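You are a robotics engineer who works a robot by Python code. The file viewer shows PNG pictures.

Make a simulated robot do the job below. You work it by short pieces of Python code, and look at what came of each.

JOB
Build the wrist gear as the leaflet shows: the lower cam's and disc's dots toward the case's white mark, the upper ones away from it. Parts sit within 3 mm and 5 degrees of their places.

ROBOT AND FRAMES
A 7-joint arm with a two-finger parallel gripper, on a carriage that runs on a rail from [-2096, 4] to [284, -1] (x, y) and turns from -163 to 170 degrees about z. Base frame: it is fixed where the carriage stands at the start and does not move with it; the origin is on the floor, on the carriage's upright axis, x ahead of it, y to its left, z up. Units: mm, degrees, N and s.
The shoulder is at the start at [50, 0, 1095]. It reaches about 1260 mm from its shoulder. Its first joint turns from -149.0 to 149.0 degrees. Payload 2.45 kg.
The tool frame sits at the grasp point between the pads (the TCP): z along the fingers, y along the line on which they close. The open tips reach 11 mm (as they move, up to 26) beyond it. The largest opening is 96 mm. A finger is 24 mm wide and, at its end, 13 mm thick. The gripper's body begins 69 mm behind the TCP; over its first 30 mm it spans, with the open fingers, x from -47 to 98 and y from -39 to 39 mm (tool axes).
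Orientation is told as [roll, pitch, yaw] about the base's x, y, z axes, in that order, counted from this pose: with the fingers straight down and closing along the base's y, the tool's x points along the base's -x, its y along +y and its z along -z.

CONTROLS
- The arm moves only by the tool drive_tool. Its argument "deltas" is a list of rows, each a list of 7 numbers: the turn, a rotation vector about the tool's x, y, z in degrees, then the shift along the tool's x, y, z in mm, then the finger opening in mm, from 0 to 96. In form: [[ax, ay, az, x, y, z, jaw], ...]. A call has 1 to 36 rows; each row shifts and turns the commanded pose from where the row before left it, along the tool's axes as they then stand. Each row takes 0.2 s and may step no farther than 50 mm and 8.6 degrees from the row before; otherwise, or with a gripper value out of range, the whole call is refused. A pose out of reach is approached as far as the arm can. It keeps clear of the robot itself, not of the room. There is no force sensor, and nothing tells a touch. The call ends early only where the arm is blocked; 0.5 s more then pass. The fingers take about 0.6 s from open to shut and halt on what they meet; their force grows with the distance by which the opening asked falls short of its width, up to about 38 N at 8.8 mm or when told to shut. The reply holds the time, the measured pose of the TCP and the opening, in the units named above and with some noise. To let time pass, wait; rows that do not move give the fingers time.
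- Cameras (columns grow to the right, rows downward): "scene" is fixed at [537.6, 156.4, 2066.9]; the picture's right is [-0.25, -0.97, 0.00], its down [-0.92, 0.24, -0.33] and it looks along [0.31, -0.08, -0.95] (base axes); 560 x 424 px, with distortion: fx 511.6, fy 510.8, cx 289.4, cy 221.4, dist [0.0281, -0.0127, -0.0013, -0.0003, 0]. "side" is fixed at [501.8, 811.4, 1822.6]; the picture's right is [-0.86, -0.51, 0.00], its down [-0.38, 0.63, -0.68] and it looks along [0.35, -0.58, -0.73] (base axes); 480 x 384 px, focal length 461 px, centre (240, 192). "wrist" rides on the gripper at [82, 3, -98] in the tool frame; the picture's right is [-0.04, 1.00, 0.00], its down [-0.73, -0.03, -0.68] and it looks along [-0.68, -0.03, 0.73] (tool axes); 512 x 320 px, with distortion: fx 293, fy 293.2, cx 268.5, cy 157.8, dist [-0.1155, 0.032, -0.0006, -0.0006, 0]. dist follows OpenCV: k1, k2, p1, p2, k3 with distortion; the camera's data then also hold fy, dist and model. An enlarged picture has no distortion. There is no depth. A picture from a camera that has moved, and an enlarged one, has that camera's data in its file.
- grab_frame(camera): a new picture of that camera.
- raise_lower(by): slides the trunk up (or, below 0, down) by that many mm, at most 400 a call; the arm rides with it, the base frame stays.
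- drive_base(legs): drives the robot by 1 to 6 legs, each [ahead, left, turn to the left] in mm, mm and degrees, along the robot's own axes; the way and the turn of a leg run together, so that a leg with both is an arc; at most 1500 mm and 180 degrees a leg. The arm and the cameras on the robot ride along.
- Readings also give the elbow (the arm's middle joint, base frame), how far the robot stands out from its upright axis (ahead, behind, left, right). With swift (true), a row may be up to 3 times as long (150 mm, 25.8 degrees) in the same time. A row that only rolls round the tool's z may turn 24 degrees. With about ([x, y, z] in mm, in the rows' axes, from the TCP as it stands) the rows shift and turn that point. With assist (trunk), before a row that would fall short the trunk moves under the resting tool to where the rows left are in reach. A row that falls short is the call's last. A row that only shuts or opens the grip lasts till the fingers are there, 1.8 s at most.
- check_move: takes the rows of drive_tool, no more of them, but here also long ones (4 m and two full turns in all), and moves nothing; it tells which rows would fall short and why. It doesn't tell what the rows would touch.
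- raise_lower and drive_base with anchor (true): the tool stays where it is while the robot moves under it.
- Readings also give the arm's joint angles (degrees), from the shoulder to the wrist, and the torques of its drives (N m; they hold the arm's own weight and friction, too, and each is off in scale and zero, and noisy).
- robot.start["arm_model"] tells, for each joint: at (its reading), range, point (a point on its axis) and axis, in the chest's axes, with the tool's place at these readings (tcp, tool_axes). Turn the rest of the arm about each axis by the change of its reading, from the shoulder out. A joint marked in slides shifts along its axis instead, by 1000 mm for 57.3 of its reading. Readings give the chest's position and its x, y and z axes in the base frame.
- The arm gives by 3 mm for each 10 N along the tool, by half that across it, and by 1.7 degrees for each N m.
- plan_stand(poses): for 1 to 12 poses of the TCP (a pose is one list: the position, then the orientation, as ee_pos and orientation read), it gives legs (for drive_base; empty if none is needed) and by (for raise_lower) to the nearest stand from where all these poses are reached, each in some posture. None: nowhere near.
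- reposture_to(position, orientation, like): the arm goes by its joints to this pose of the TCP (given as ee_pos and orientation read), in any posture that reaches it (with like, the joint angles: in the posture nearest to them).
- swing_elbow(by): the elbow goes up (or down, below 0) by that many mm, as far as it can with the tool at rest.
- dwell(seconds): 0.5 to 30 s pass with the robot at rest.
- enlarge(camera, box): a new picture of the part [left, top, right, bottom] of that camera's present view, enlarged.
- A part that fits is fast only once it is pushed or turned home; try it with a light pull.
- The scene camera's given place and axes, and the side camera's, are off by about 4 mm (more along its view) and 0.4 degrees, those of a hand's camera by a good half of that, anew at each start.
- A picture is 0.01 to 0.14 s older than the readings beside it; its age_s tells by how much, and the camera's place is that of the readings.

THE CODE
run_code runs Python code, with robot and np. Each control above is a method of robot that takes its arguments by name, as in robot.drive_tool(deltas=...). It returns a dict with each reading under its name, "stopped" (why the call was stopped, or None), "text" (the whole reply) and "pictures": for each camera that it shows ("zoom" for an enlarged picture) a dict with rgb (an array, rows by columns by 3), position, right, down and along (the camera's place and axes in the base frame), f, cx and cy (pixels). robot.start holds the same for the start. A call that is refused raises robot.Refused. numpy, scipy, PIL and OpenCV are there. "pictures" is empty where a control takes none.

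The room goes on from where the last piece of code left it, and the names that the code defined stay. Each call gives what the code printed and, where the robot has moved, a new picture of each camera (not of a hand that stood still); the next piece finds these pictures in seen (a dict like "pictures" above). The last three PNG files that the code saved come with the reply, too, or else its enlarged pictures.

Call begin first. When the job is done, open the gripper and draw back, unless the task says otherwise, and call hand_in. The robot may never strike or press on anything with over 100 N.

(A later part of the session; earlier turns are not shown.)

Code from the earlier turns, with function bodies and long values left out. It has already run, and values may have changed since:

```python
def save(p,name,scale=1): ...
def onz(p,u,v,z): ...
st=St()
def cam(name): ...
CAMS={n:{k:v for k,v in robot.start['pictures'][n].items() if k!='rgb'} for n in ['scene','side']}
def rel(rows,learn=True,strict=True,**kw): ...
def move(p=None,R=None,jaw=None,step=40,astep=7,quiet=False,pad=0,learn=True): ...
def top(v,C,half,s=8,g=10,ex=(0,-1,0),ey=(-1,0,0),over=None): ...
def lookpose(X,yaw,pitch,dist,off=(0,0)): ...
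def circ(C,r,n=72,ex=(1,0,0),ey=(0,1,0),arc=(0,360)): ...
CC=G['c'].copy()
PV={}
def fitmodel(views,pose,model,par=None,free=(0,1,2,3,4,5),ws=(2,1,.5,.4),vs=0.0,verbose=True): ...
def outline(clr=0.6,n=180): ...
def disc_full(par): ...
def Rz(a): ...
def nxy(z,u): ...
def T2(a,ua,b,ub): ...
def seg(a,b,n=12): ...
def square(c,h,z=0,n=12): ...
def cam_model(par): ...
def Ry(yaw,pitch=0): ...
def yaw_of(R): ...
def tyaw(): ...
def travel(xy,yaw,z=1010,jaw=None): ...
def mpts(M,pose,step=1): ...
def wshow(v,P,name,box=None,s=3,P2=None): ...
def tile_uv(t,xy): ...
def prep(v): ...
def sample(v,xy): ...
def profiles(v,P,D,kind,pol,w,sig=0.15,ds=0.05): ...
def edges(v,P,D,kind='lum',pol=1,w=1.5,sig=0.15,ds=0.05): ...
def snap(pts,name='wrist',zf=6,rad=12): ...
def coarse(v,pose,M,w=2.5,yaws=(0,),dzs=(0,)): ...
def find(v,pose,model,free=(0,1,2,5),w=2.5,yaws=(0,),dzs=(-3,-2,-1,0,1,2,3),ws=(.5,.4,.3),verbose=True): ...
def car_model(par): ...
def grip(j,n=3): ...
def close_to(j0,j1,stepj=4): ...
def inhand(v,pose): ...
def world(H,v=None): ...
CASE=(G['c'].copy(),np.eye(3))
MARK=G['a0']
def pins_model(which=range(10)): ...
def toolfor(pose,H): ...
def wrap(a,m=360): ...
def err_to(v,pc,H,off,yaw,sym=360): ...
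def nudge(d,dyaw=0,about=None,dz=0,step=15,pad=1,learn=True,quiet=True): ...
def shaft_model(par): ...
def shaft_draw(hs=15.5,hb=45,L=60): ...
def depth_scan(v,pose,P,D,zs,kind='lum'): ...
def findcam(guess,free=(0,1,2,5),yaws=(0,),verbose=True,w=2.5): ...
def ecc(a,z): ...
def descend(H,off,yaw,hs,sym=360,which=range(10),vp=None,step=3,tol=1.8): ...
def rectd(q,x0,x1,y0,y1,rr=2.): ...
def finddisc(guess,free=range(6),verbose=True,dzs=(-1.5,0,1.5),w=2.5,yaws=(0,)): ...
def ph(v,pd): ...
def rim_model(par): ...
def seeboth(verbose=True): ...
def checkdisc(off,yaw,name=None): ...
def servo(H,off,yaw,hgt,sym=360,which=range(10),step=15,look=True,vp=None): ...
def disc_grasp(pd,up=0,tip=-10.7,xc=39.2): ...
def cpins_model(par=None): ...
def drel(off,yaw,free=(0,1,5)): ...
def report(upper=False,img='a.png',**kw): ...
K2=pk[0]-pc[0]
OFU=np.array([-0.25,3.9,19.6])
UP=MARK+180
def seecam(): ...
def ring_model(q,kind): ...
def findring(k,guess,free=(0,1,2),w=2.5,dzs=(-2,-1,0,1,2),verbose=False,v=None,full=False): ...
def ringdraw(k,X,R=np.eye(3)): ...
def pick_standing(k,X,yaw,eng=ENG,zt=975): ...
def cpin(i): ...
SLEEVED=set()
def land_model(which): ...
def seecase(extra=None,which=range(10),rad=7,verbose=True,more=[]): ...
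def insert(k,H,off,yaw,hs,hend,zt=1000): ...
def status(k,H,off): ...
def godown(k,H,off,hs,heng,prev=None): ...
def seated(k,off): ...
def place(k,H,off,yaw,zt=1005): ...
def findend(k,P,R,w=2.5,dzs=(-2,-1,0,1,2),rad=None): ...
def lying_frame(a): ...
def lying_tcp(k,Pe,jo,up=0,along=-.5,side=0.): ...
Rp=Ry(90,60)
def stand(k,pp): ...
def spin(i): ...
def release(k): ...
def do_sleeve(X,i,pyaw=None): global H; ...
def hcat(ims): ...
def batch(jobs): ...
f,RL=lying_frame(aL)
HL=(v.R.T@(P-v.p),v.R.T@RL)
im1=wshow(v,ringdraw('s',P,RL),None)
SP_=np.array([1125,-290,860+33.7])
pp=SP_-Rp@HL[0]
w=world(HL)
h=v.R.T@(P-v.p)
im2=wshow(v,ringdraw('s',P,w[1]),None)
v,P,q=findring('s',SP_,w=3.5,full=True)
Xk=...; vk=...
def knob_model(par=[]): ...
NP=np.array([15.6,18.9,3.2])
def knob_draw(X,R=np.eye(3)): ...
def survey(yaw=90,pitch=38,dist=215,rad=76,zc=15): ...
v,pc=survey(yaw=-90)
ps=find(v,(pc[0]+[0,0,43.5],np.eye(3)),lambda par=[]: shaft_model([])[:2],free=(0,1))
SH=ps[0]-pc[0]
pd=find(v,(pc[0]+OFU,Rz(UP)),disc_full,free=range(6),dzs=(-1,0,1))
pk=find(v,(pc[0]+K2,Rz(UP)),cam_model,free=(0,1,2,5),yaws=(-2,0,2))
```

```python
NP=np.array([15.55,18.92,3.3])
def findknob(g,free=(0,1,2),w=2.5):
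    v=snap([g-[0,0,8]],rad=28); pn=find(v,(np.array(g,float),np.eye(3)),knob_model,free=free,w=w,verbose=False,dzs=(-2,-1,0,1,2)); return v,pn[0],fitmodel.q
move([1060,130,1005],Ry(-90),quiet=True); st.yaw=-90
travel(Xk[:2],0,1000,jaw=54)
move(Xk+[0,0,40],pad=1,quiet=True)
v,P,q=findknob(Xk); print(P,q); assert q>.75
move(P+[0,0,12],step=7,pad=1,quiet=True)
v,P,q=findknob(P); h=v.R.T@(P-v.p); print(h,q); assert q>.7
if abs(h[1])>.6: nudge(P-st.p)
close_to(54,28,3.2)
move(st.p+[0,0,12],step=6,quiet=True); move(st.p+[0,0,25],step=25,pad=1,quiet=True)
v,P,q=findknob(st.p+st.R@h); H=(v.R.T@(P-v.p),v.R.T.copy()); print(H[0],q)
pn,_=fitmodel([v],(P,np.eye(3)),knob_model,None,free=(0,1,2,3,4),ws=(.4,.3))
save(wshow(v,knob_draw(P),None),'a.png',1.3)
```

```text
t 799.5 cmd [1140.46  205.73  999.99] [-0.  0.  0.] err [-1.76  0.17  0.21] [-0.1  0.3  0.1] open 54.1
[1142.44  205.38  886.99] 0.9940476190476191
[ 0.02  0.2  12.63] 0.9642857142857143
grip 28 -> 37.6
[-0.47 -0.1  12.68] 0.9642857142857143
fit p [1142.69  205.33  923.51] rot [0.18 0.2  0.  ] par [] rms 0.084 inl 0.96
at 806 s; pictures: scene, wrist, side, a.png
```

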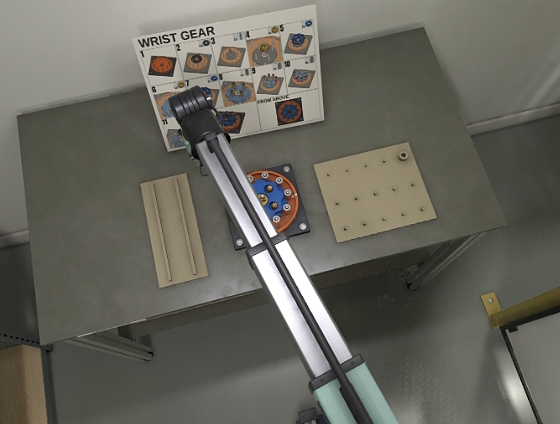

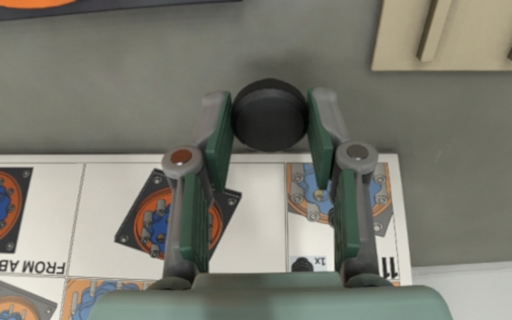

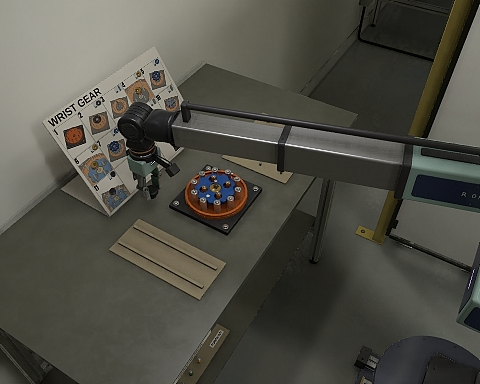

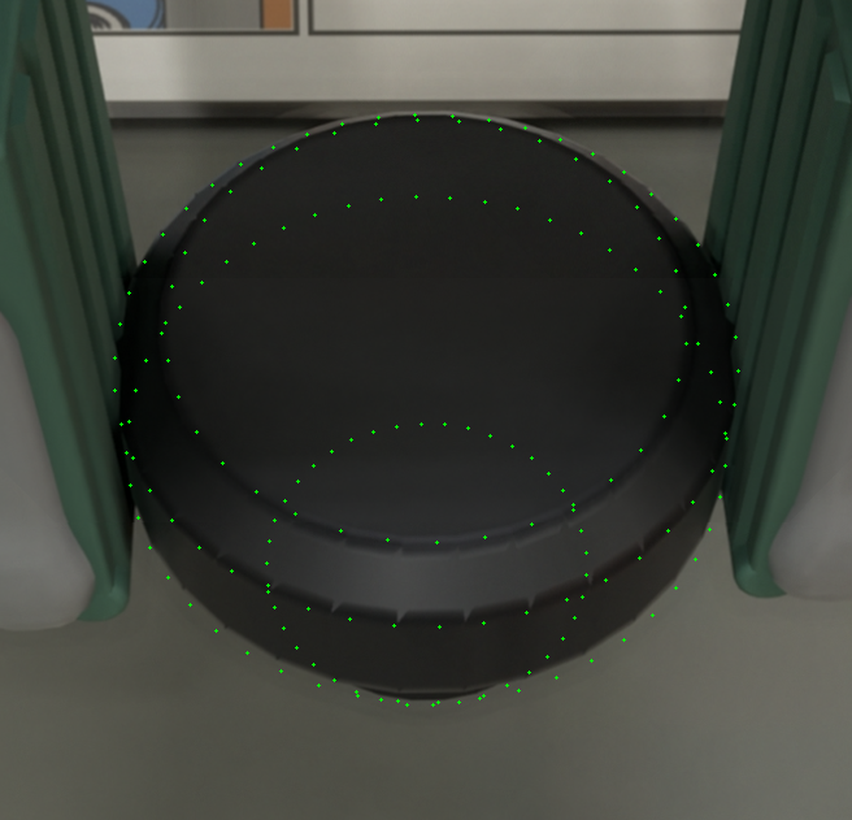

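```python
_status=status
def status(k,H,off):
    if k!='n': return _status(k,H,off)
    v,pc=seecase(verbose=False,extra=(world(H)[0],22)); q=fitmodel.q
    e,_,w=err_to(v,pc,H,off,None); pn=find(v,(w[0],np.eye(3)),knob_model,free=(0,1),w=1.5,verbose=False); q2=fitmodel.q; slip=v.R.T@(pn[0]-w[0])
    print('h %.1f'%-e[2],'xy',e[:2],'q %.2f'%q,'slip',slip[:2],'%.2f'%q2,'dz %.1f'%(st.mp[2]-st.p[2])); return e,v,pc,q,slip,q2
OFN=np.array([-0.12,0.1,57.])
p=CC+OFN-Ry(0)@H[0]
travel(p[:2],0,1020); move(p+[0,0,27],pad=1,quiet=True)
ok,v,pc=godown('n',H,OFN,[19,17,10,5],14.5)
vs_=snap([CC+[0,0,45]],'side',rad=45); save(top(vs_,CC+[0,0,45],45,10,0,ex=(-.86,-.51,0),ey=(0,0,-1)),'a.png')
```

```text
t 808.9 cmd [1003.     98.47 1020.  ] [0. 0. 0.] err [-0.8   0.13 -0.4 ] [-0. -0. -0.] open 37.6
h 26.5 xy [ 0.6  -0.47] q 0.80 slip [-0.08  0.02] 0.98 dz 0.9
h 19.2 xy [0.64 0.47] q 0.84 slip [-0.09  0.01] 0.96 dz 0.4
h 16.9 xy [-0.4  -0.12] q 0.84 slip [-0.1   0.01] 0.96 dz 0.4
h 9.4 xy [0.46 0.41] q 0.88 slip [-0.08  0.01] 0.96 dz -0.7
h 5.4 xy [0.38 0.08] q 0.91 slip [-0.09  0.  ] 0.97 dz 0.6
at 815 s; pictures: scene, wrist, side, a.png
```

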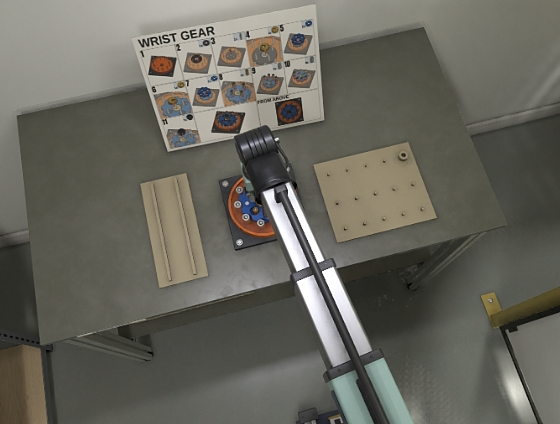

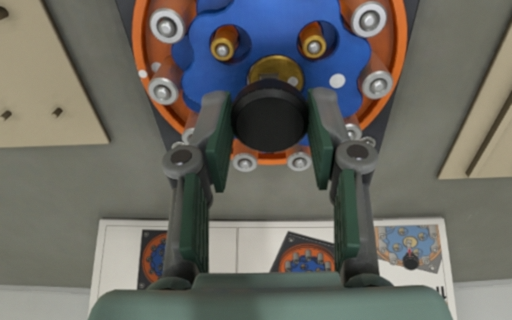

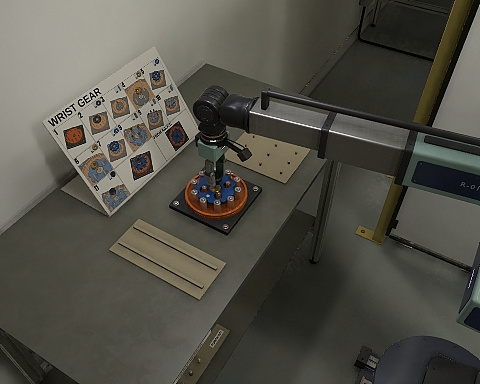

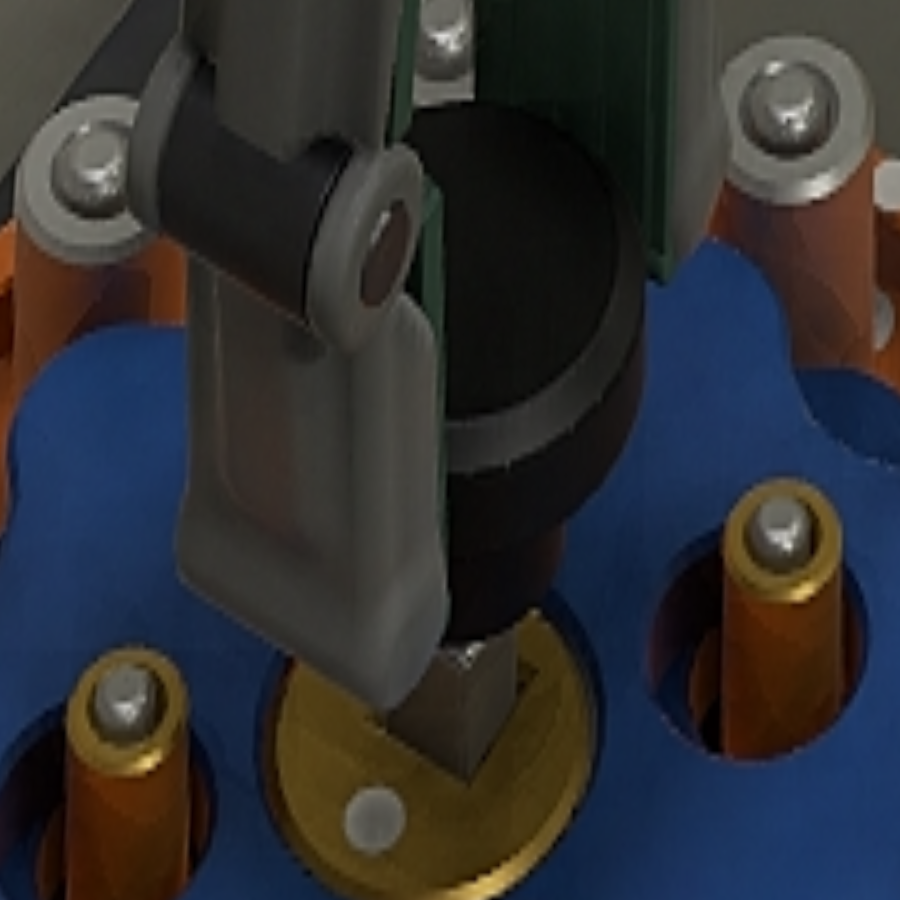

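```python
z0=st.p[2]; h0=5.4
for i in range(7):
    nudge([0,0],dz=-2,learn=False); e,v,pc,q,slip,q2=status('n',H,OFN); lag=-e[2]-(h0+st.p[2]-z0); print('   lag %.1f'%lag)
    if lag>3.5 or np.abs(slip).max()>.8: break
vs_=snap([CC+[0,0,45]],'side',rad=45); save(top(vs_,CC+[0,0,45],45,10,0,ex=(-.86,-.51,0),ey=(0,0,-1)),'a.png')
```

```text
h 3.2 xy [ 0.32 -0.05] q 0.86 slip [-0.1   0.02] 0.98 dz 0.2
   lag -0.2
h 1.5 xy [ 0.27 -0.02] q 0.84 slip [-0.09  0.01] 0.99 dz 0.9
   lag 0.1
h -0.0 xy [-0.09  0.11] q 0.86 slip [-0.1   0.03] 0.98 dz 0.5
   lag 0.6
h 0.0 xy [0.15 0.04] q 0.86 slip [-0.11  0.02] 0.97 dz 2.5
   lag 2.6
h -0.0 xy [0.12 0.04] q 0.86 slip [-0.12  0.02] 0.97 dz 4.4
   lag 4.6
at 818 s; pictures: scene, wrist, side, a.png
```

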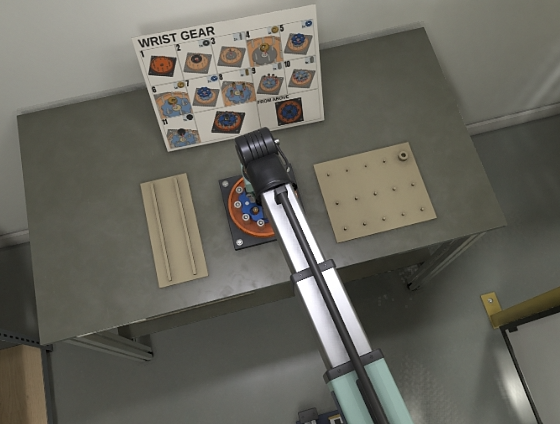

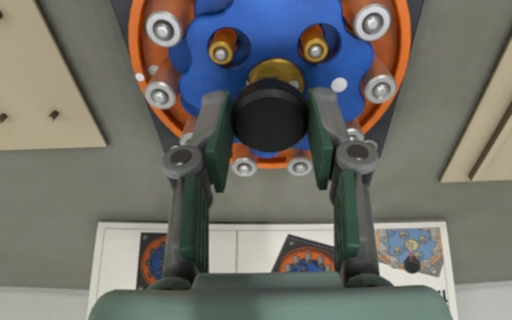

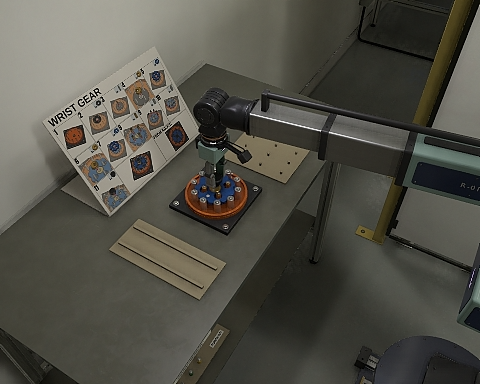

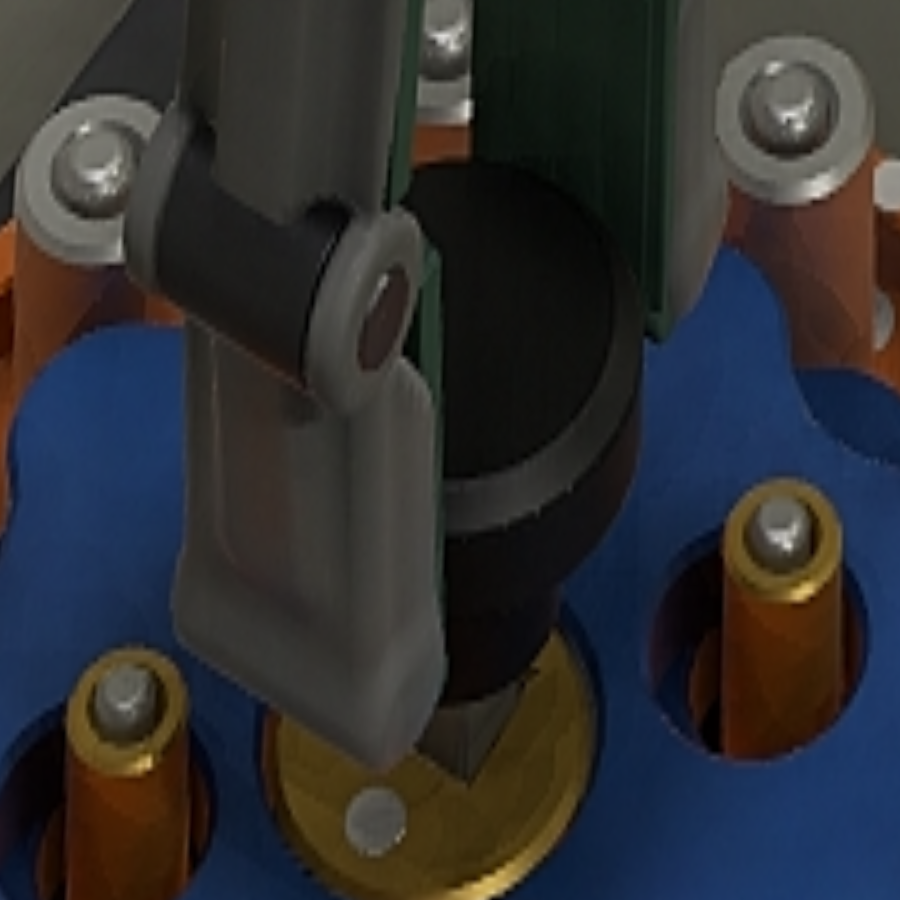

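```python
nudge([0,0],dz=4.2,learn=False)
rel([[0,0,0,0,0,0,j] for j in (33,37,41,46,54,54,54)],learn=False)
nudge([0,0],dz=20,step=6); move([st.p[0],st.p[1],1030],jaw=96,quiet=True)
Xl=onz(CAMS['scene'],228,122,915)
move([1080,120,1040],Ry(0,-5),pad=1)
vl=snap([Xl],rad=55); ims=[wshow(vl,np.array([Xl+[0,55,0],Xl-[0,55,0],Xl+[20,0,35],Xl-[20,0,35]]),None)]
save(ims[0],'a.png',1.3)
move([900,98,1010],Ry(0,-5),quiet=True); p,R=lookpose(CC+[0,0,25],0,-8,250,(0,-.1)); print(p); p[2]=max(p[2],985); move(p,R,pad=1); st.yaw=0
v=snap([CC+[0,0,25]],rad=85); pc=find(v,CASE,land_model(range(10)),dzs=(-1.5,0,1.5),ws=(.8,.5,.35))
pn=find(v,(pc[0]+OFN,np.eye(3)),knob_model,free=(0,1,2,3,4)); print('knob',pn[0]-pc[0])
save(wshow(v,np.array([CC+[0,90,0],CC-[0,90,0],CC+[90,0,50],CC-[90,0,20]]),None),'b.png')
```

```text
t 824.0 cmd [1079.99  119.95 1040.02] [ 0.01 -5.   -0.  ] err [-0.09 -1.35  0.28] [ 0.09 -0.    0.01] open 96.0
[ 921.34  101.81 1007.65]
t 826.5 cmd [ 921.31  101.78 1007.7 ] [ 0.   -7.99  0.  ] err [-1.01 -0.68  0.7 ] [0.1  0.09 0.01] open 96.0
fit p [1004.57   98.43  891.93] rot [ 0.    0.   -0.37] par [] rms 0.113 inl 0.99 
fit p [1006.88   98.29  947.74] rot [ 0.49 -0.65 -0.  ] par [] rms 0.111 inl 0.92 
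knob [ 2.32 -0.14 55.8 ]
at 827 s; pictures: scene, wrist, side, a.png, b.png
```

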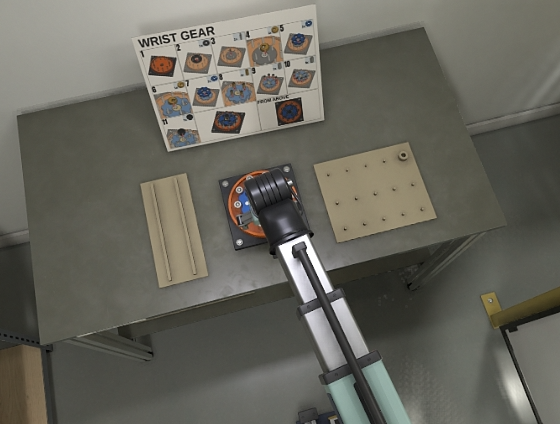

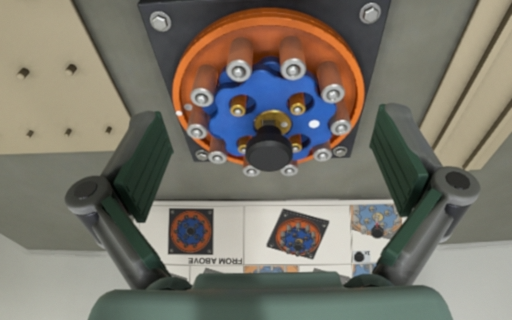

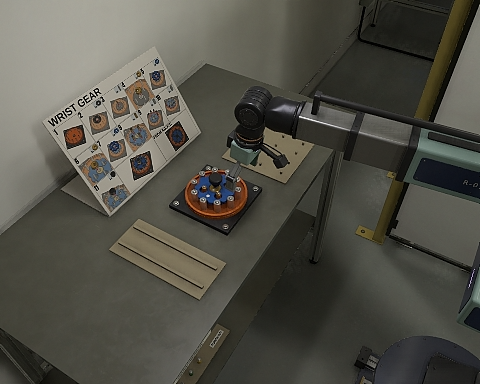

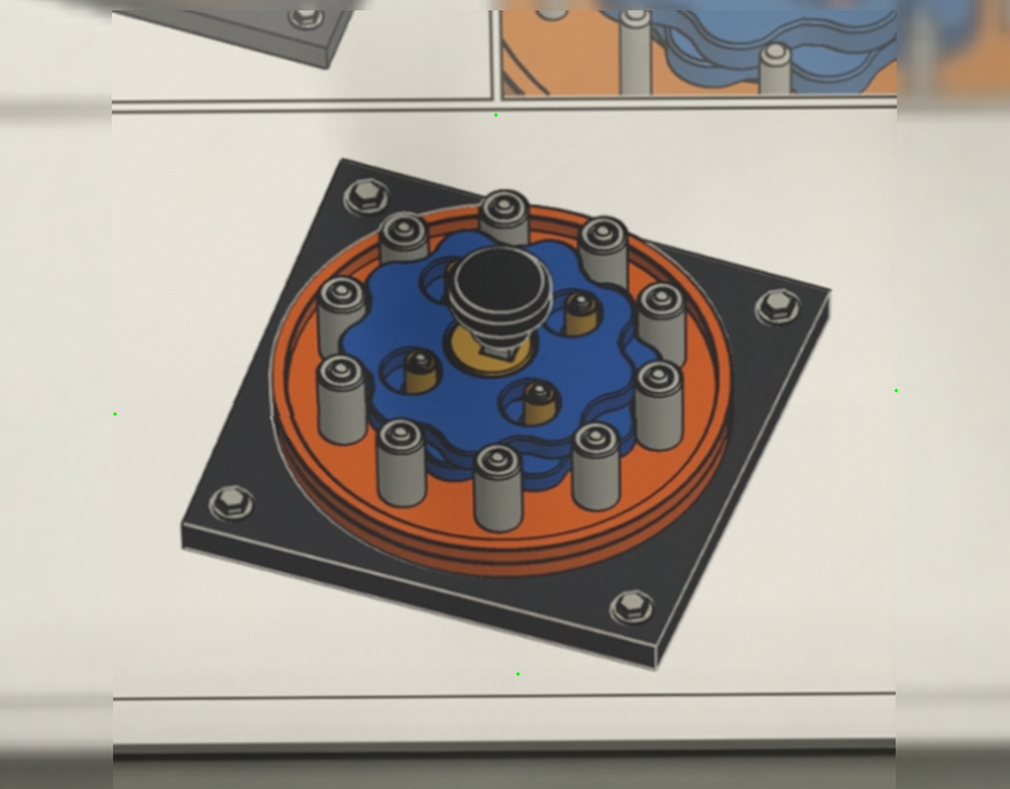

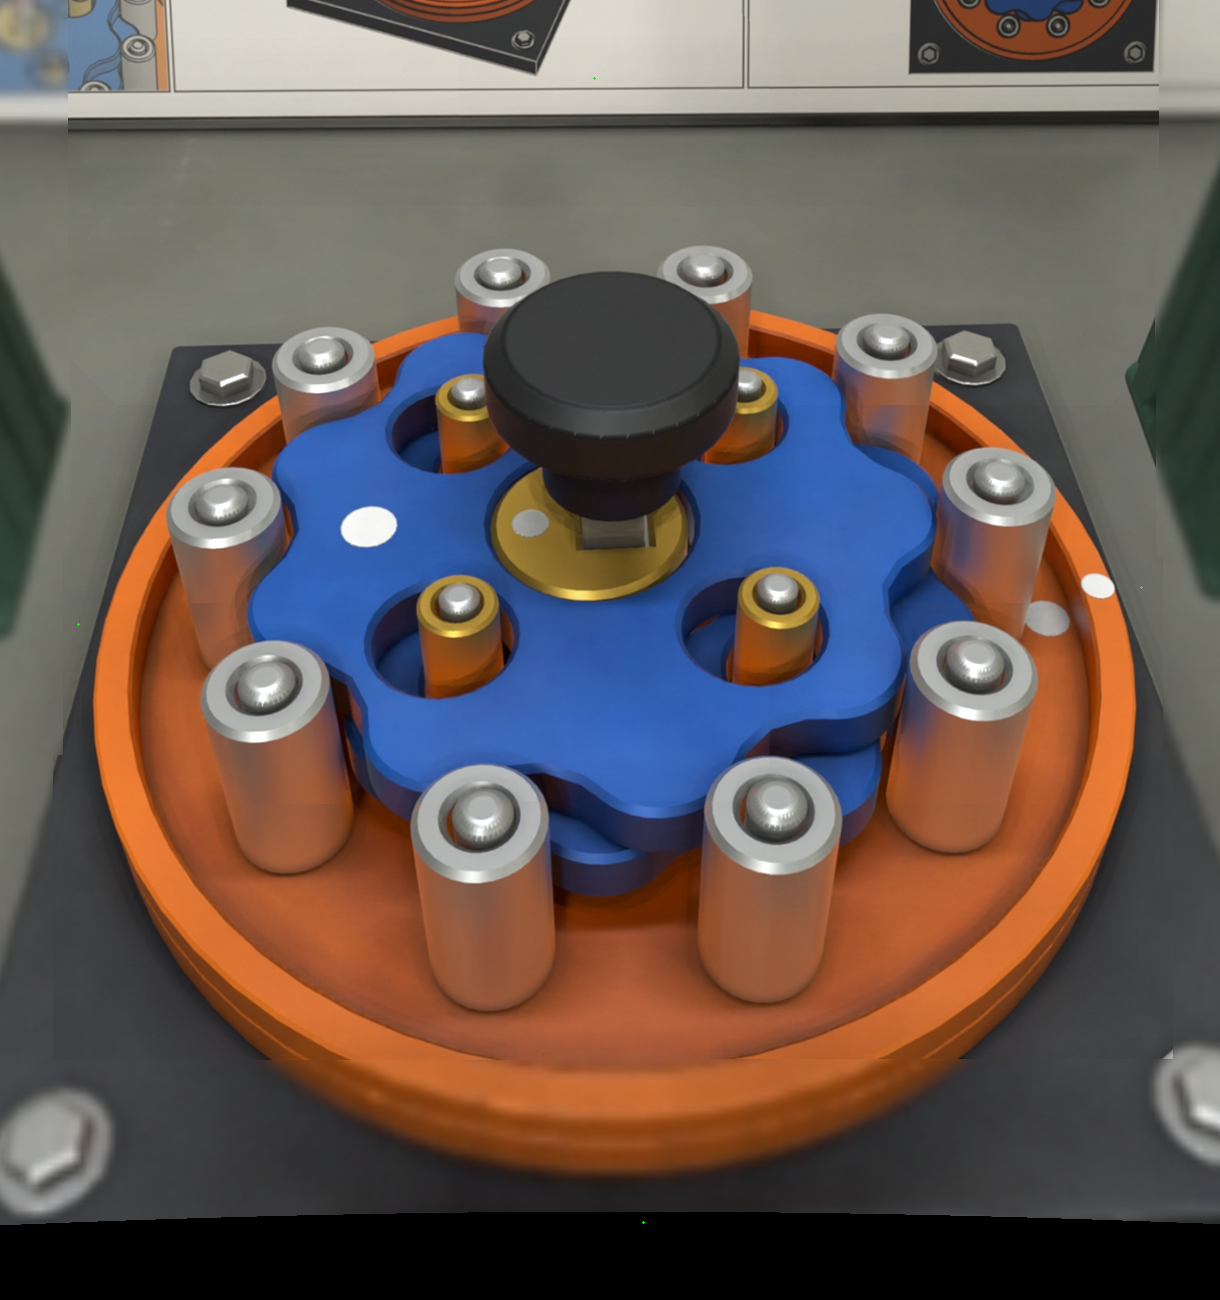

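```python
move([950,98,1040],Ry(-45),quiet=True)
p,R=lookpose(CC+[0,0,20],-90,38,260,(0,-.08)); print(p); move(p,R,pad=2,quiet=True); st.yaw=-90
v=snap([CC+[0,0,20]],rad=88); pc=find(v,CASE,land_model(range(10)),dzs=(-1.5,0,1.5),ws=(.8,.5,.35))
pn=find(v,(pc[0]+OFN,np.eye(3)),knob_model,free=(0,1),verbose=False); print('knob',pn[0]-pc[0],fitmodel.q)
pd=find(v,(pc[0]+OFU,Rz(UP)),disc_full,free=(0,1,5),verbose=False); print('upper',pd[0]-pc[0],wrap(yaw_of(pd[1])-yaw_of(pc[1])-UP),fitmodel.q)
def lower_vis(par=[]):
    P,N=outline(.84,720); Pw=P@Rz(MARK).T+[0,-4,0]; U=(Pw-[0,3.6,0])@Rz(UP); Ou,_=outline(.84,720)
    ru=np.interp(np.arctan2(U[:,1],U[:,0])%(2*np.pi),np.unwrap(np.arctan2(Ou[:,1],Ou[:,0])),np.hypot(Ou[:,0],Ou[:,1])); m=np.hypot(U[:,0],U[:,1])>ru+4
    return [(P[m]-[0,0,.7],N[m],'blue',1)]
pl=find(v,(pc[0]+[-.2,-3.9,9.5],Rz(MARK)),lower_vis,free=(0,1,5),w=1.5,verbose=False); print('lower',pl[0]-pc[0],wrap(yaw_of(pl[1])-yaw_of(pc[1])-MARK),fitmodel.q)
for i in range(4):
    a=np.radians(MARK+45+90*i); t=pc[0]+pc[1]@np.array([33*np.cos(a),33*np.sin(a),27.6]); _,P,q=findring('b',t,v=v,free=(0,1)); print('bush',i,(P-t)[:2],round(q,2))
for i in range(10):
    t=pc[0]+pc[1]@(spin(i)-[0,0,.7]); _,P,q=findring('s',t,v=v,free=(0,1,2)); print('sleeve',i,P-t,round(q,2))
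save(top(v,pc[0]+[0,0,22],95,5.5,0),'a.png')
move([900,60,1080],Ry(-45),quiet=True); move([800,-150,1120],Ry(0),jaw=96,pad=2)
now=cam('scene')['rgb']; save(np.hstack([robot.start['pictures']['scene']['rgb'],now]),'b.png',1.4)
```

```text
[1007.56   94.85 1044.02]
fit p [1003.78   99.33  892.17] rot [ 0.    0.   -0.31] par [] rms 0.111 inl 0.96 
knob [ 0.    0.06 57.  ] 1.0
upper [ 0.17  3.27 19.6 ] 0.7862307711536687 0.6956521739130435
lower [-0.07 -3.78  9.5 ] 0.4883842980840427 1.0
bush 0 [-0.74  0.53] 0.98
bush 1 [-0.97 -0.03] 1.0
bush 2 [-0.52  0.14] 0.98
bush 3 [-0.64 -0.35] 0.96
sleeve 0 [ 0.38 -0.4  -1.02] 0.96
sleeve 1 [ 0.19 -0.12 -1.25] 0.96
sleeve 2 [-0.07 -0.05 -0.31] 0.97
sleeve 3 [ 0.49 -0.05 -0.93] 0.99
sleeve 4 [-0.08  0.06 -0.33] 0.99
sleeve 5 [ 0.11  0.06 -0.35] 1.0
sleeve 6 [-0.18  0.22 -0.64] 0.98
sleeve 7 [-0.07  0.09 -0.42] 0.99
sleeve 8 [-0.38 -0.14 -1.22] 0.98
sleeve 9 [-0.08 -0.33 -0.87] 0.98
t 835.4 cmd [ 799.95 -149.98 1119.98] [ 0. -0. -0.] err [-1.95  0.08  0.32] [ 0.2 -0.1 -0.4] open 96.0
at 835 s; pictures: scene, wrist, side, a.png, b.png
```

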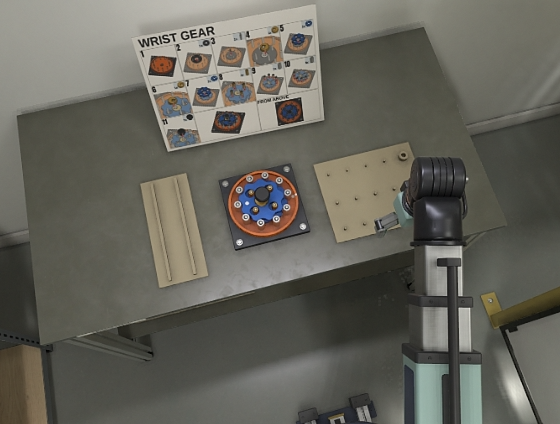

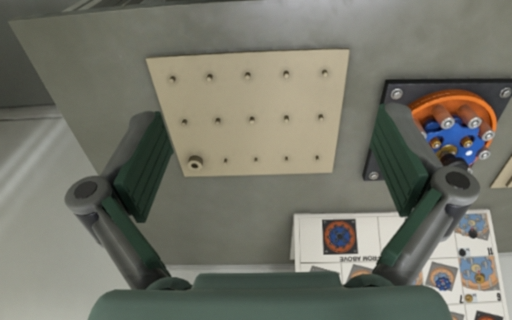

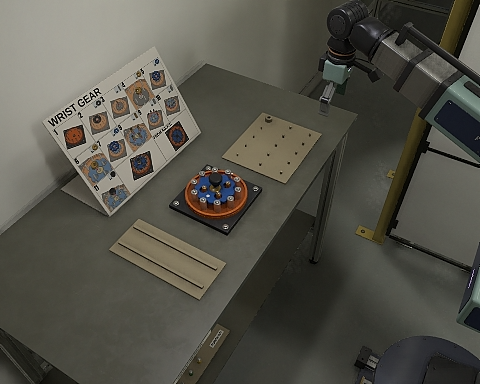

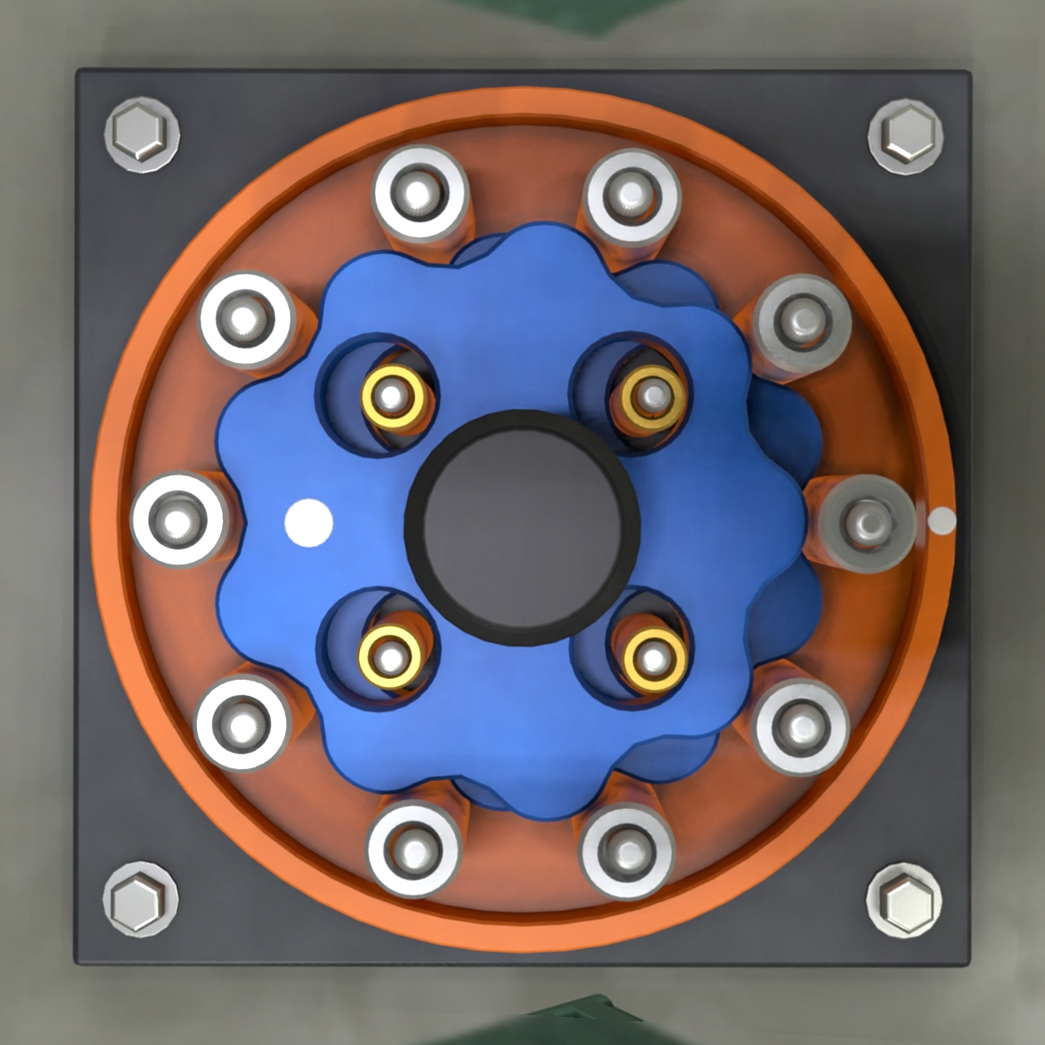

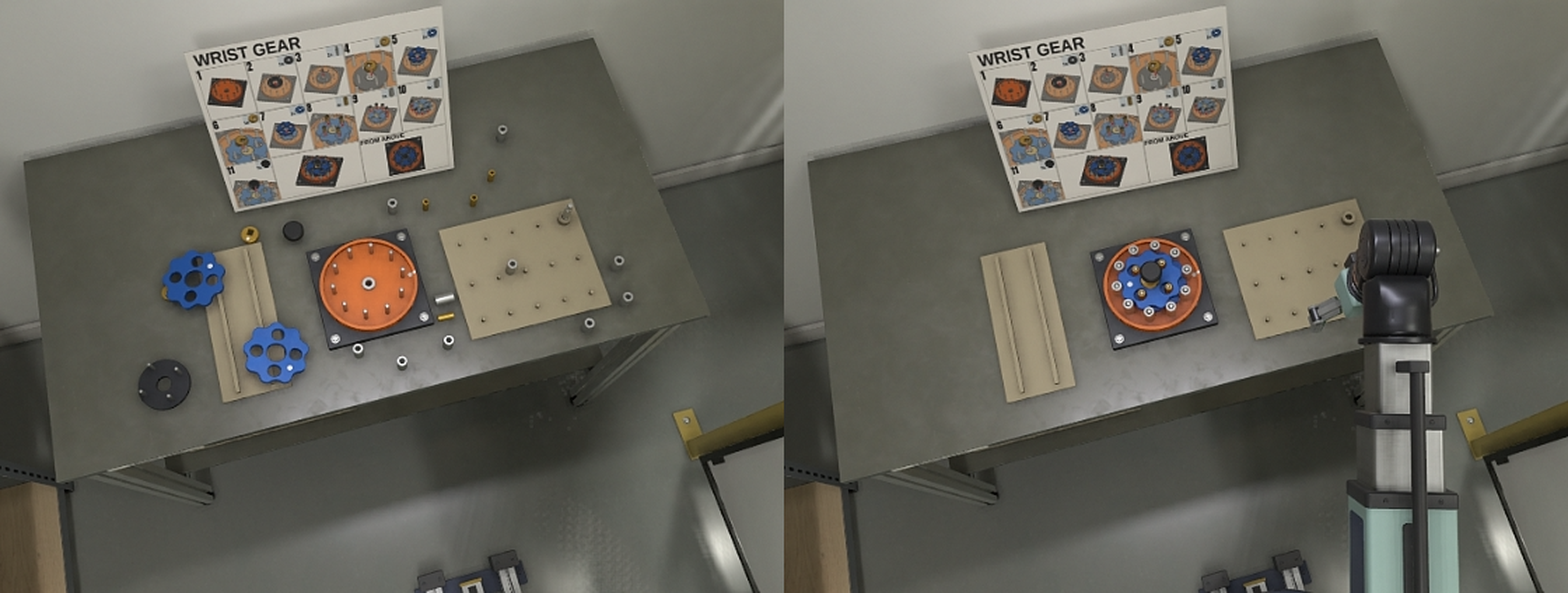

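Request:
hand_in()

```text
Handed in.
```

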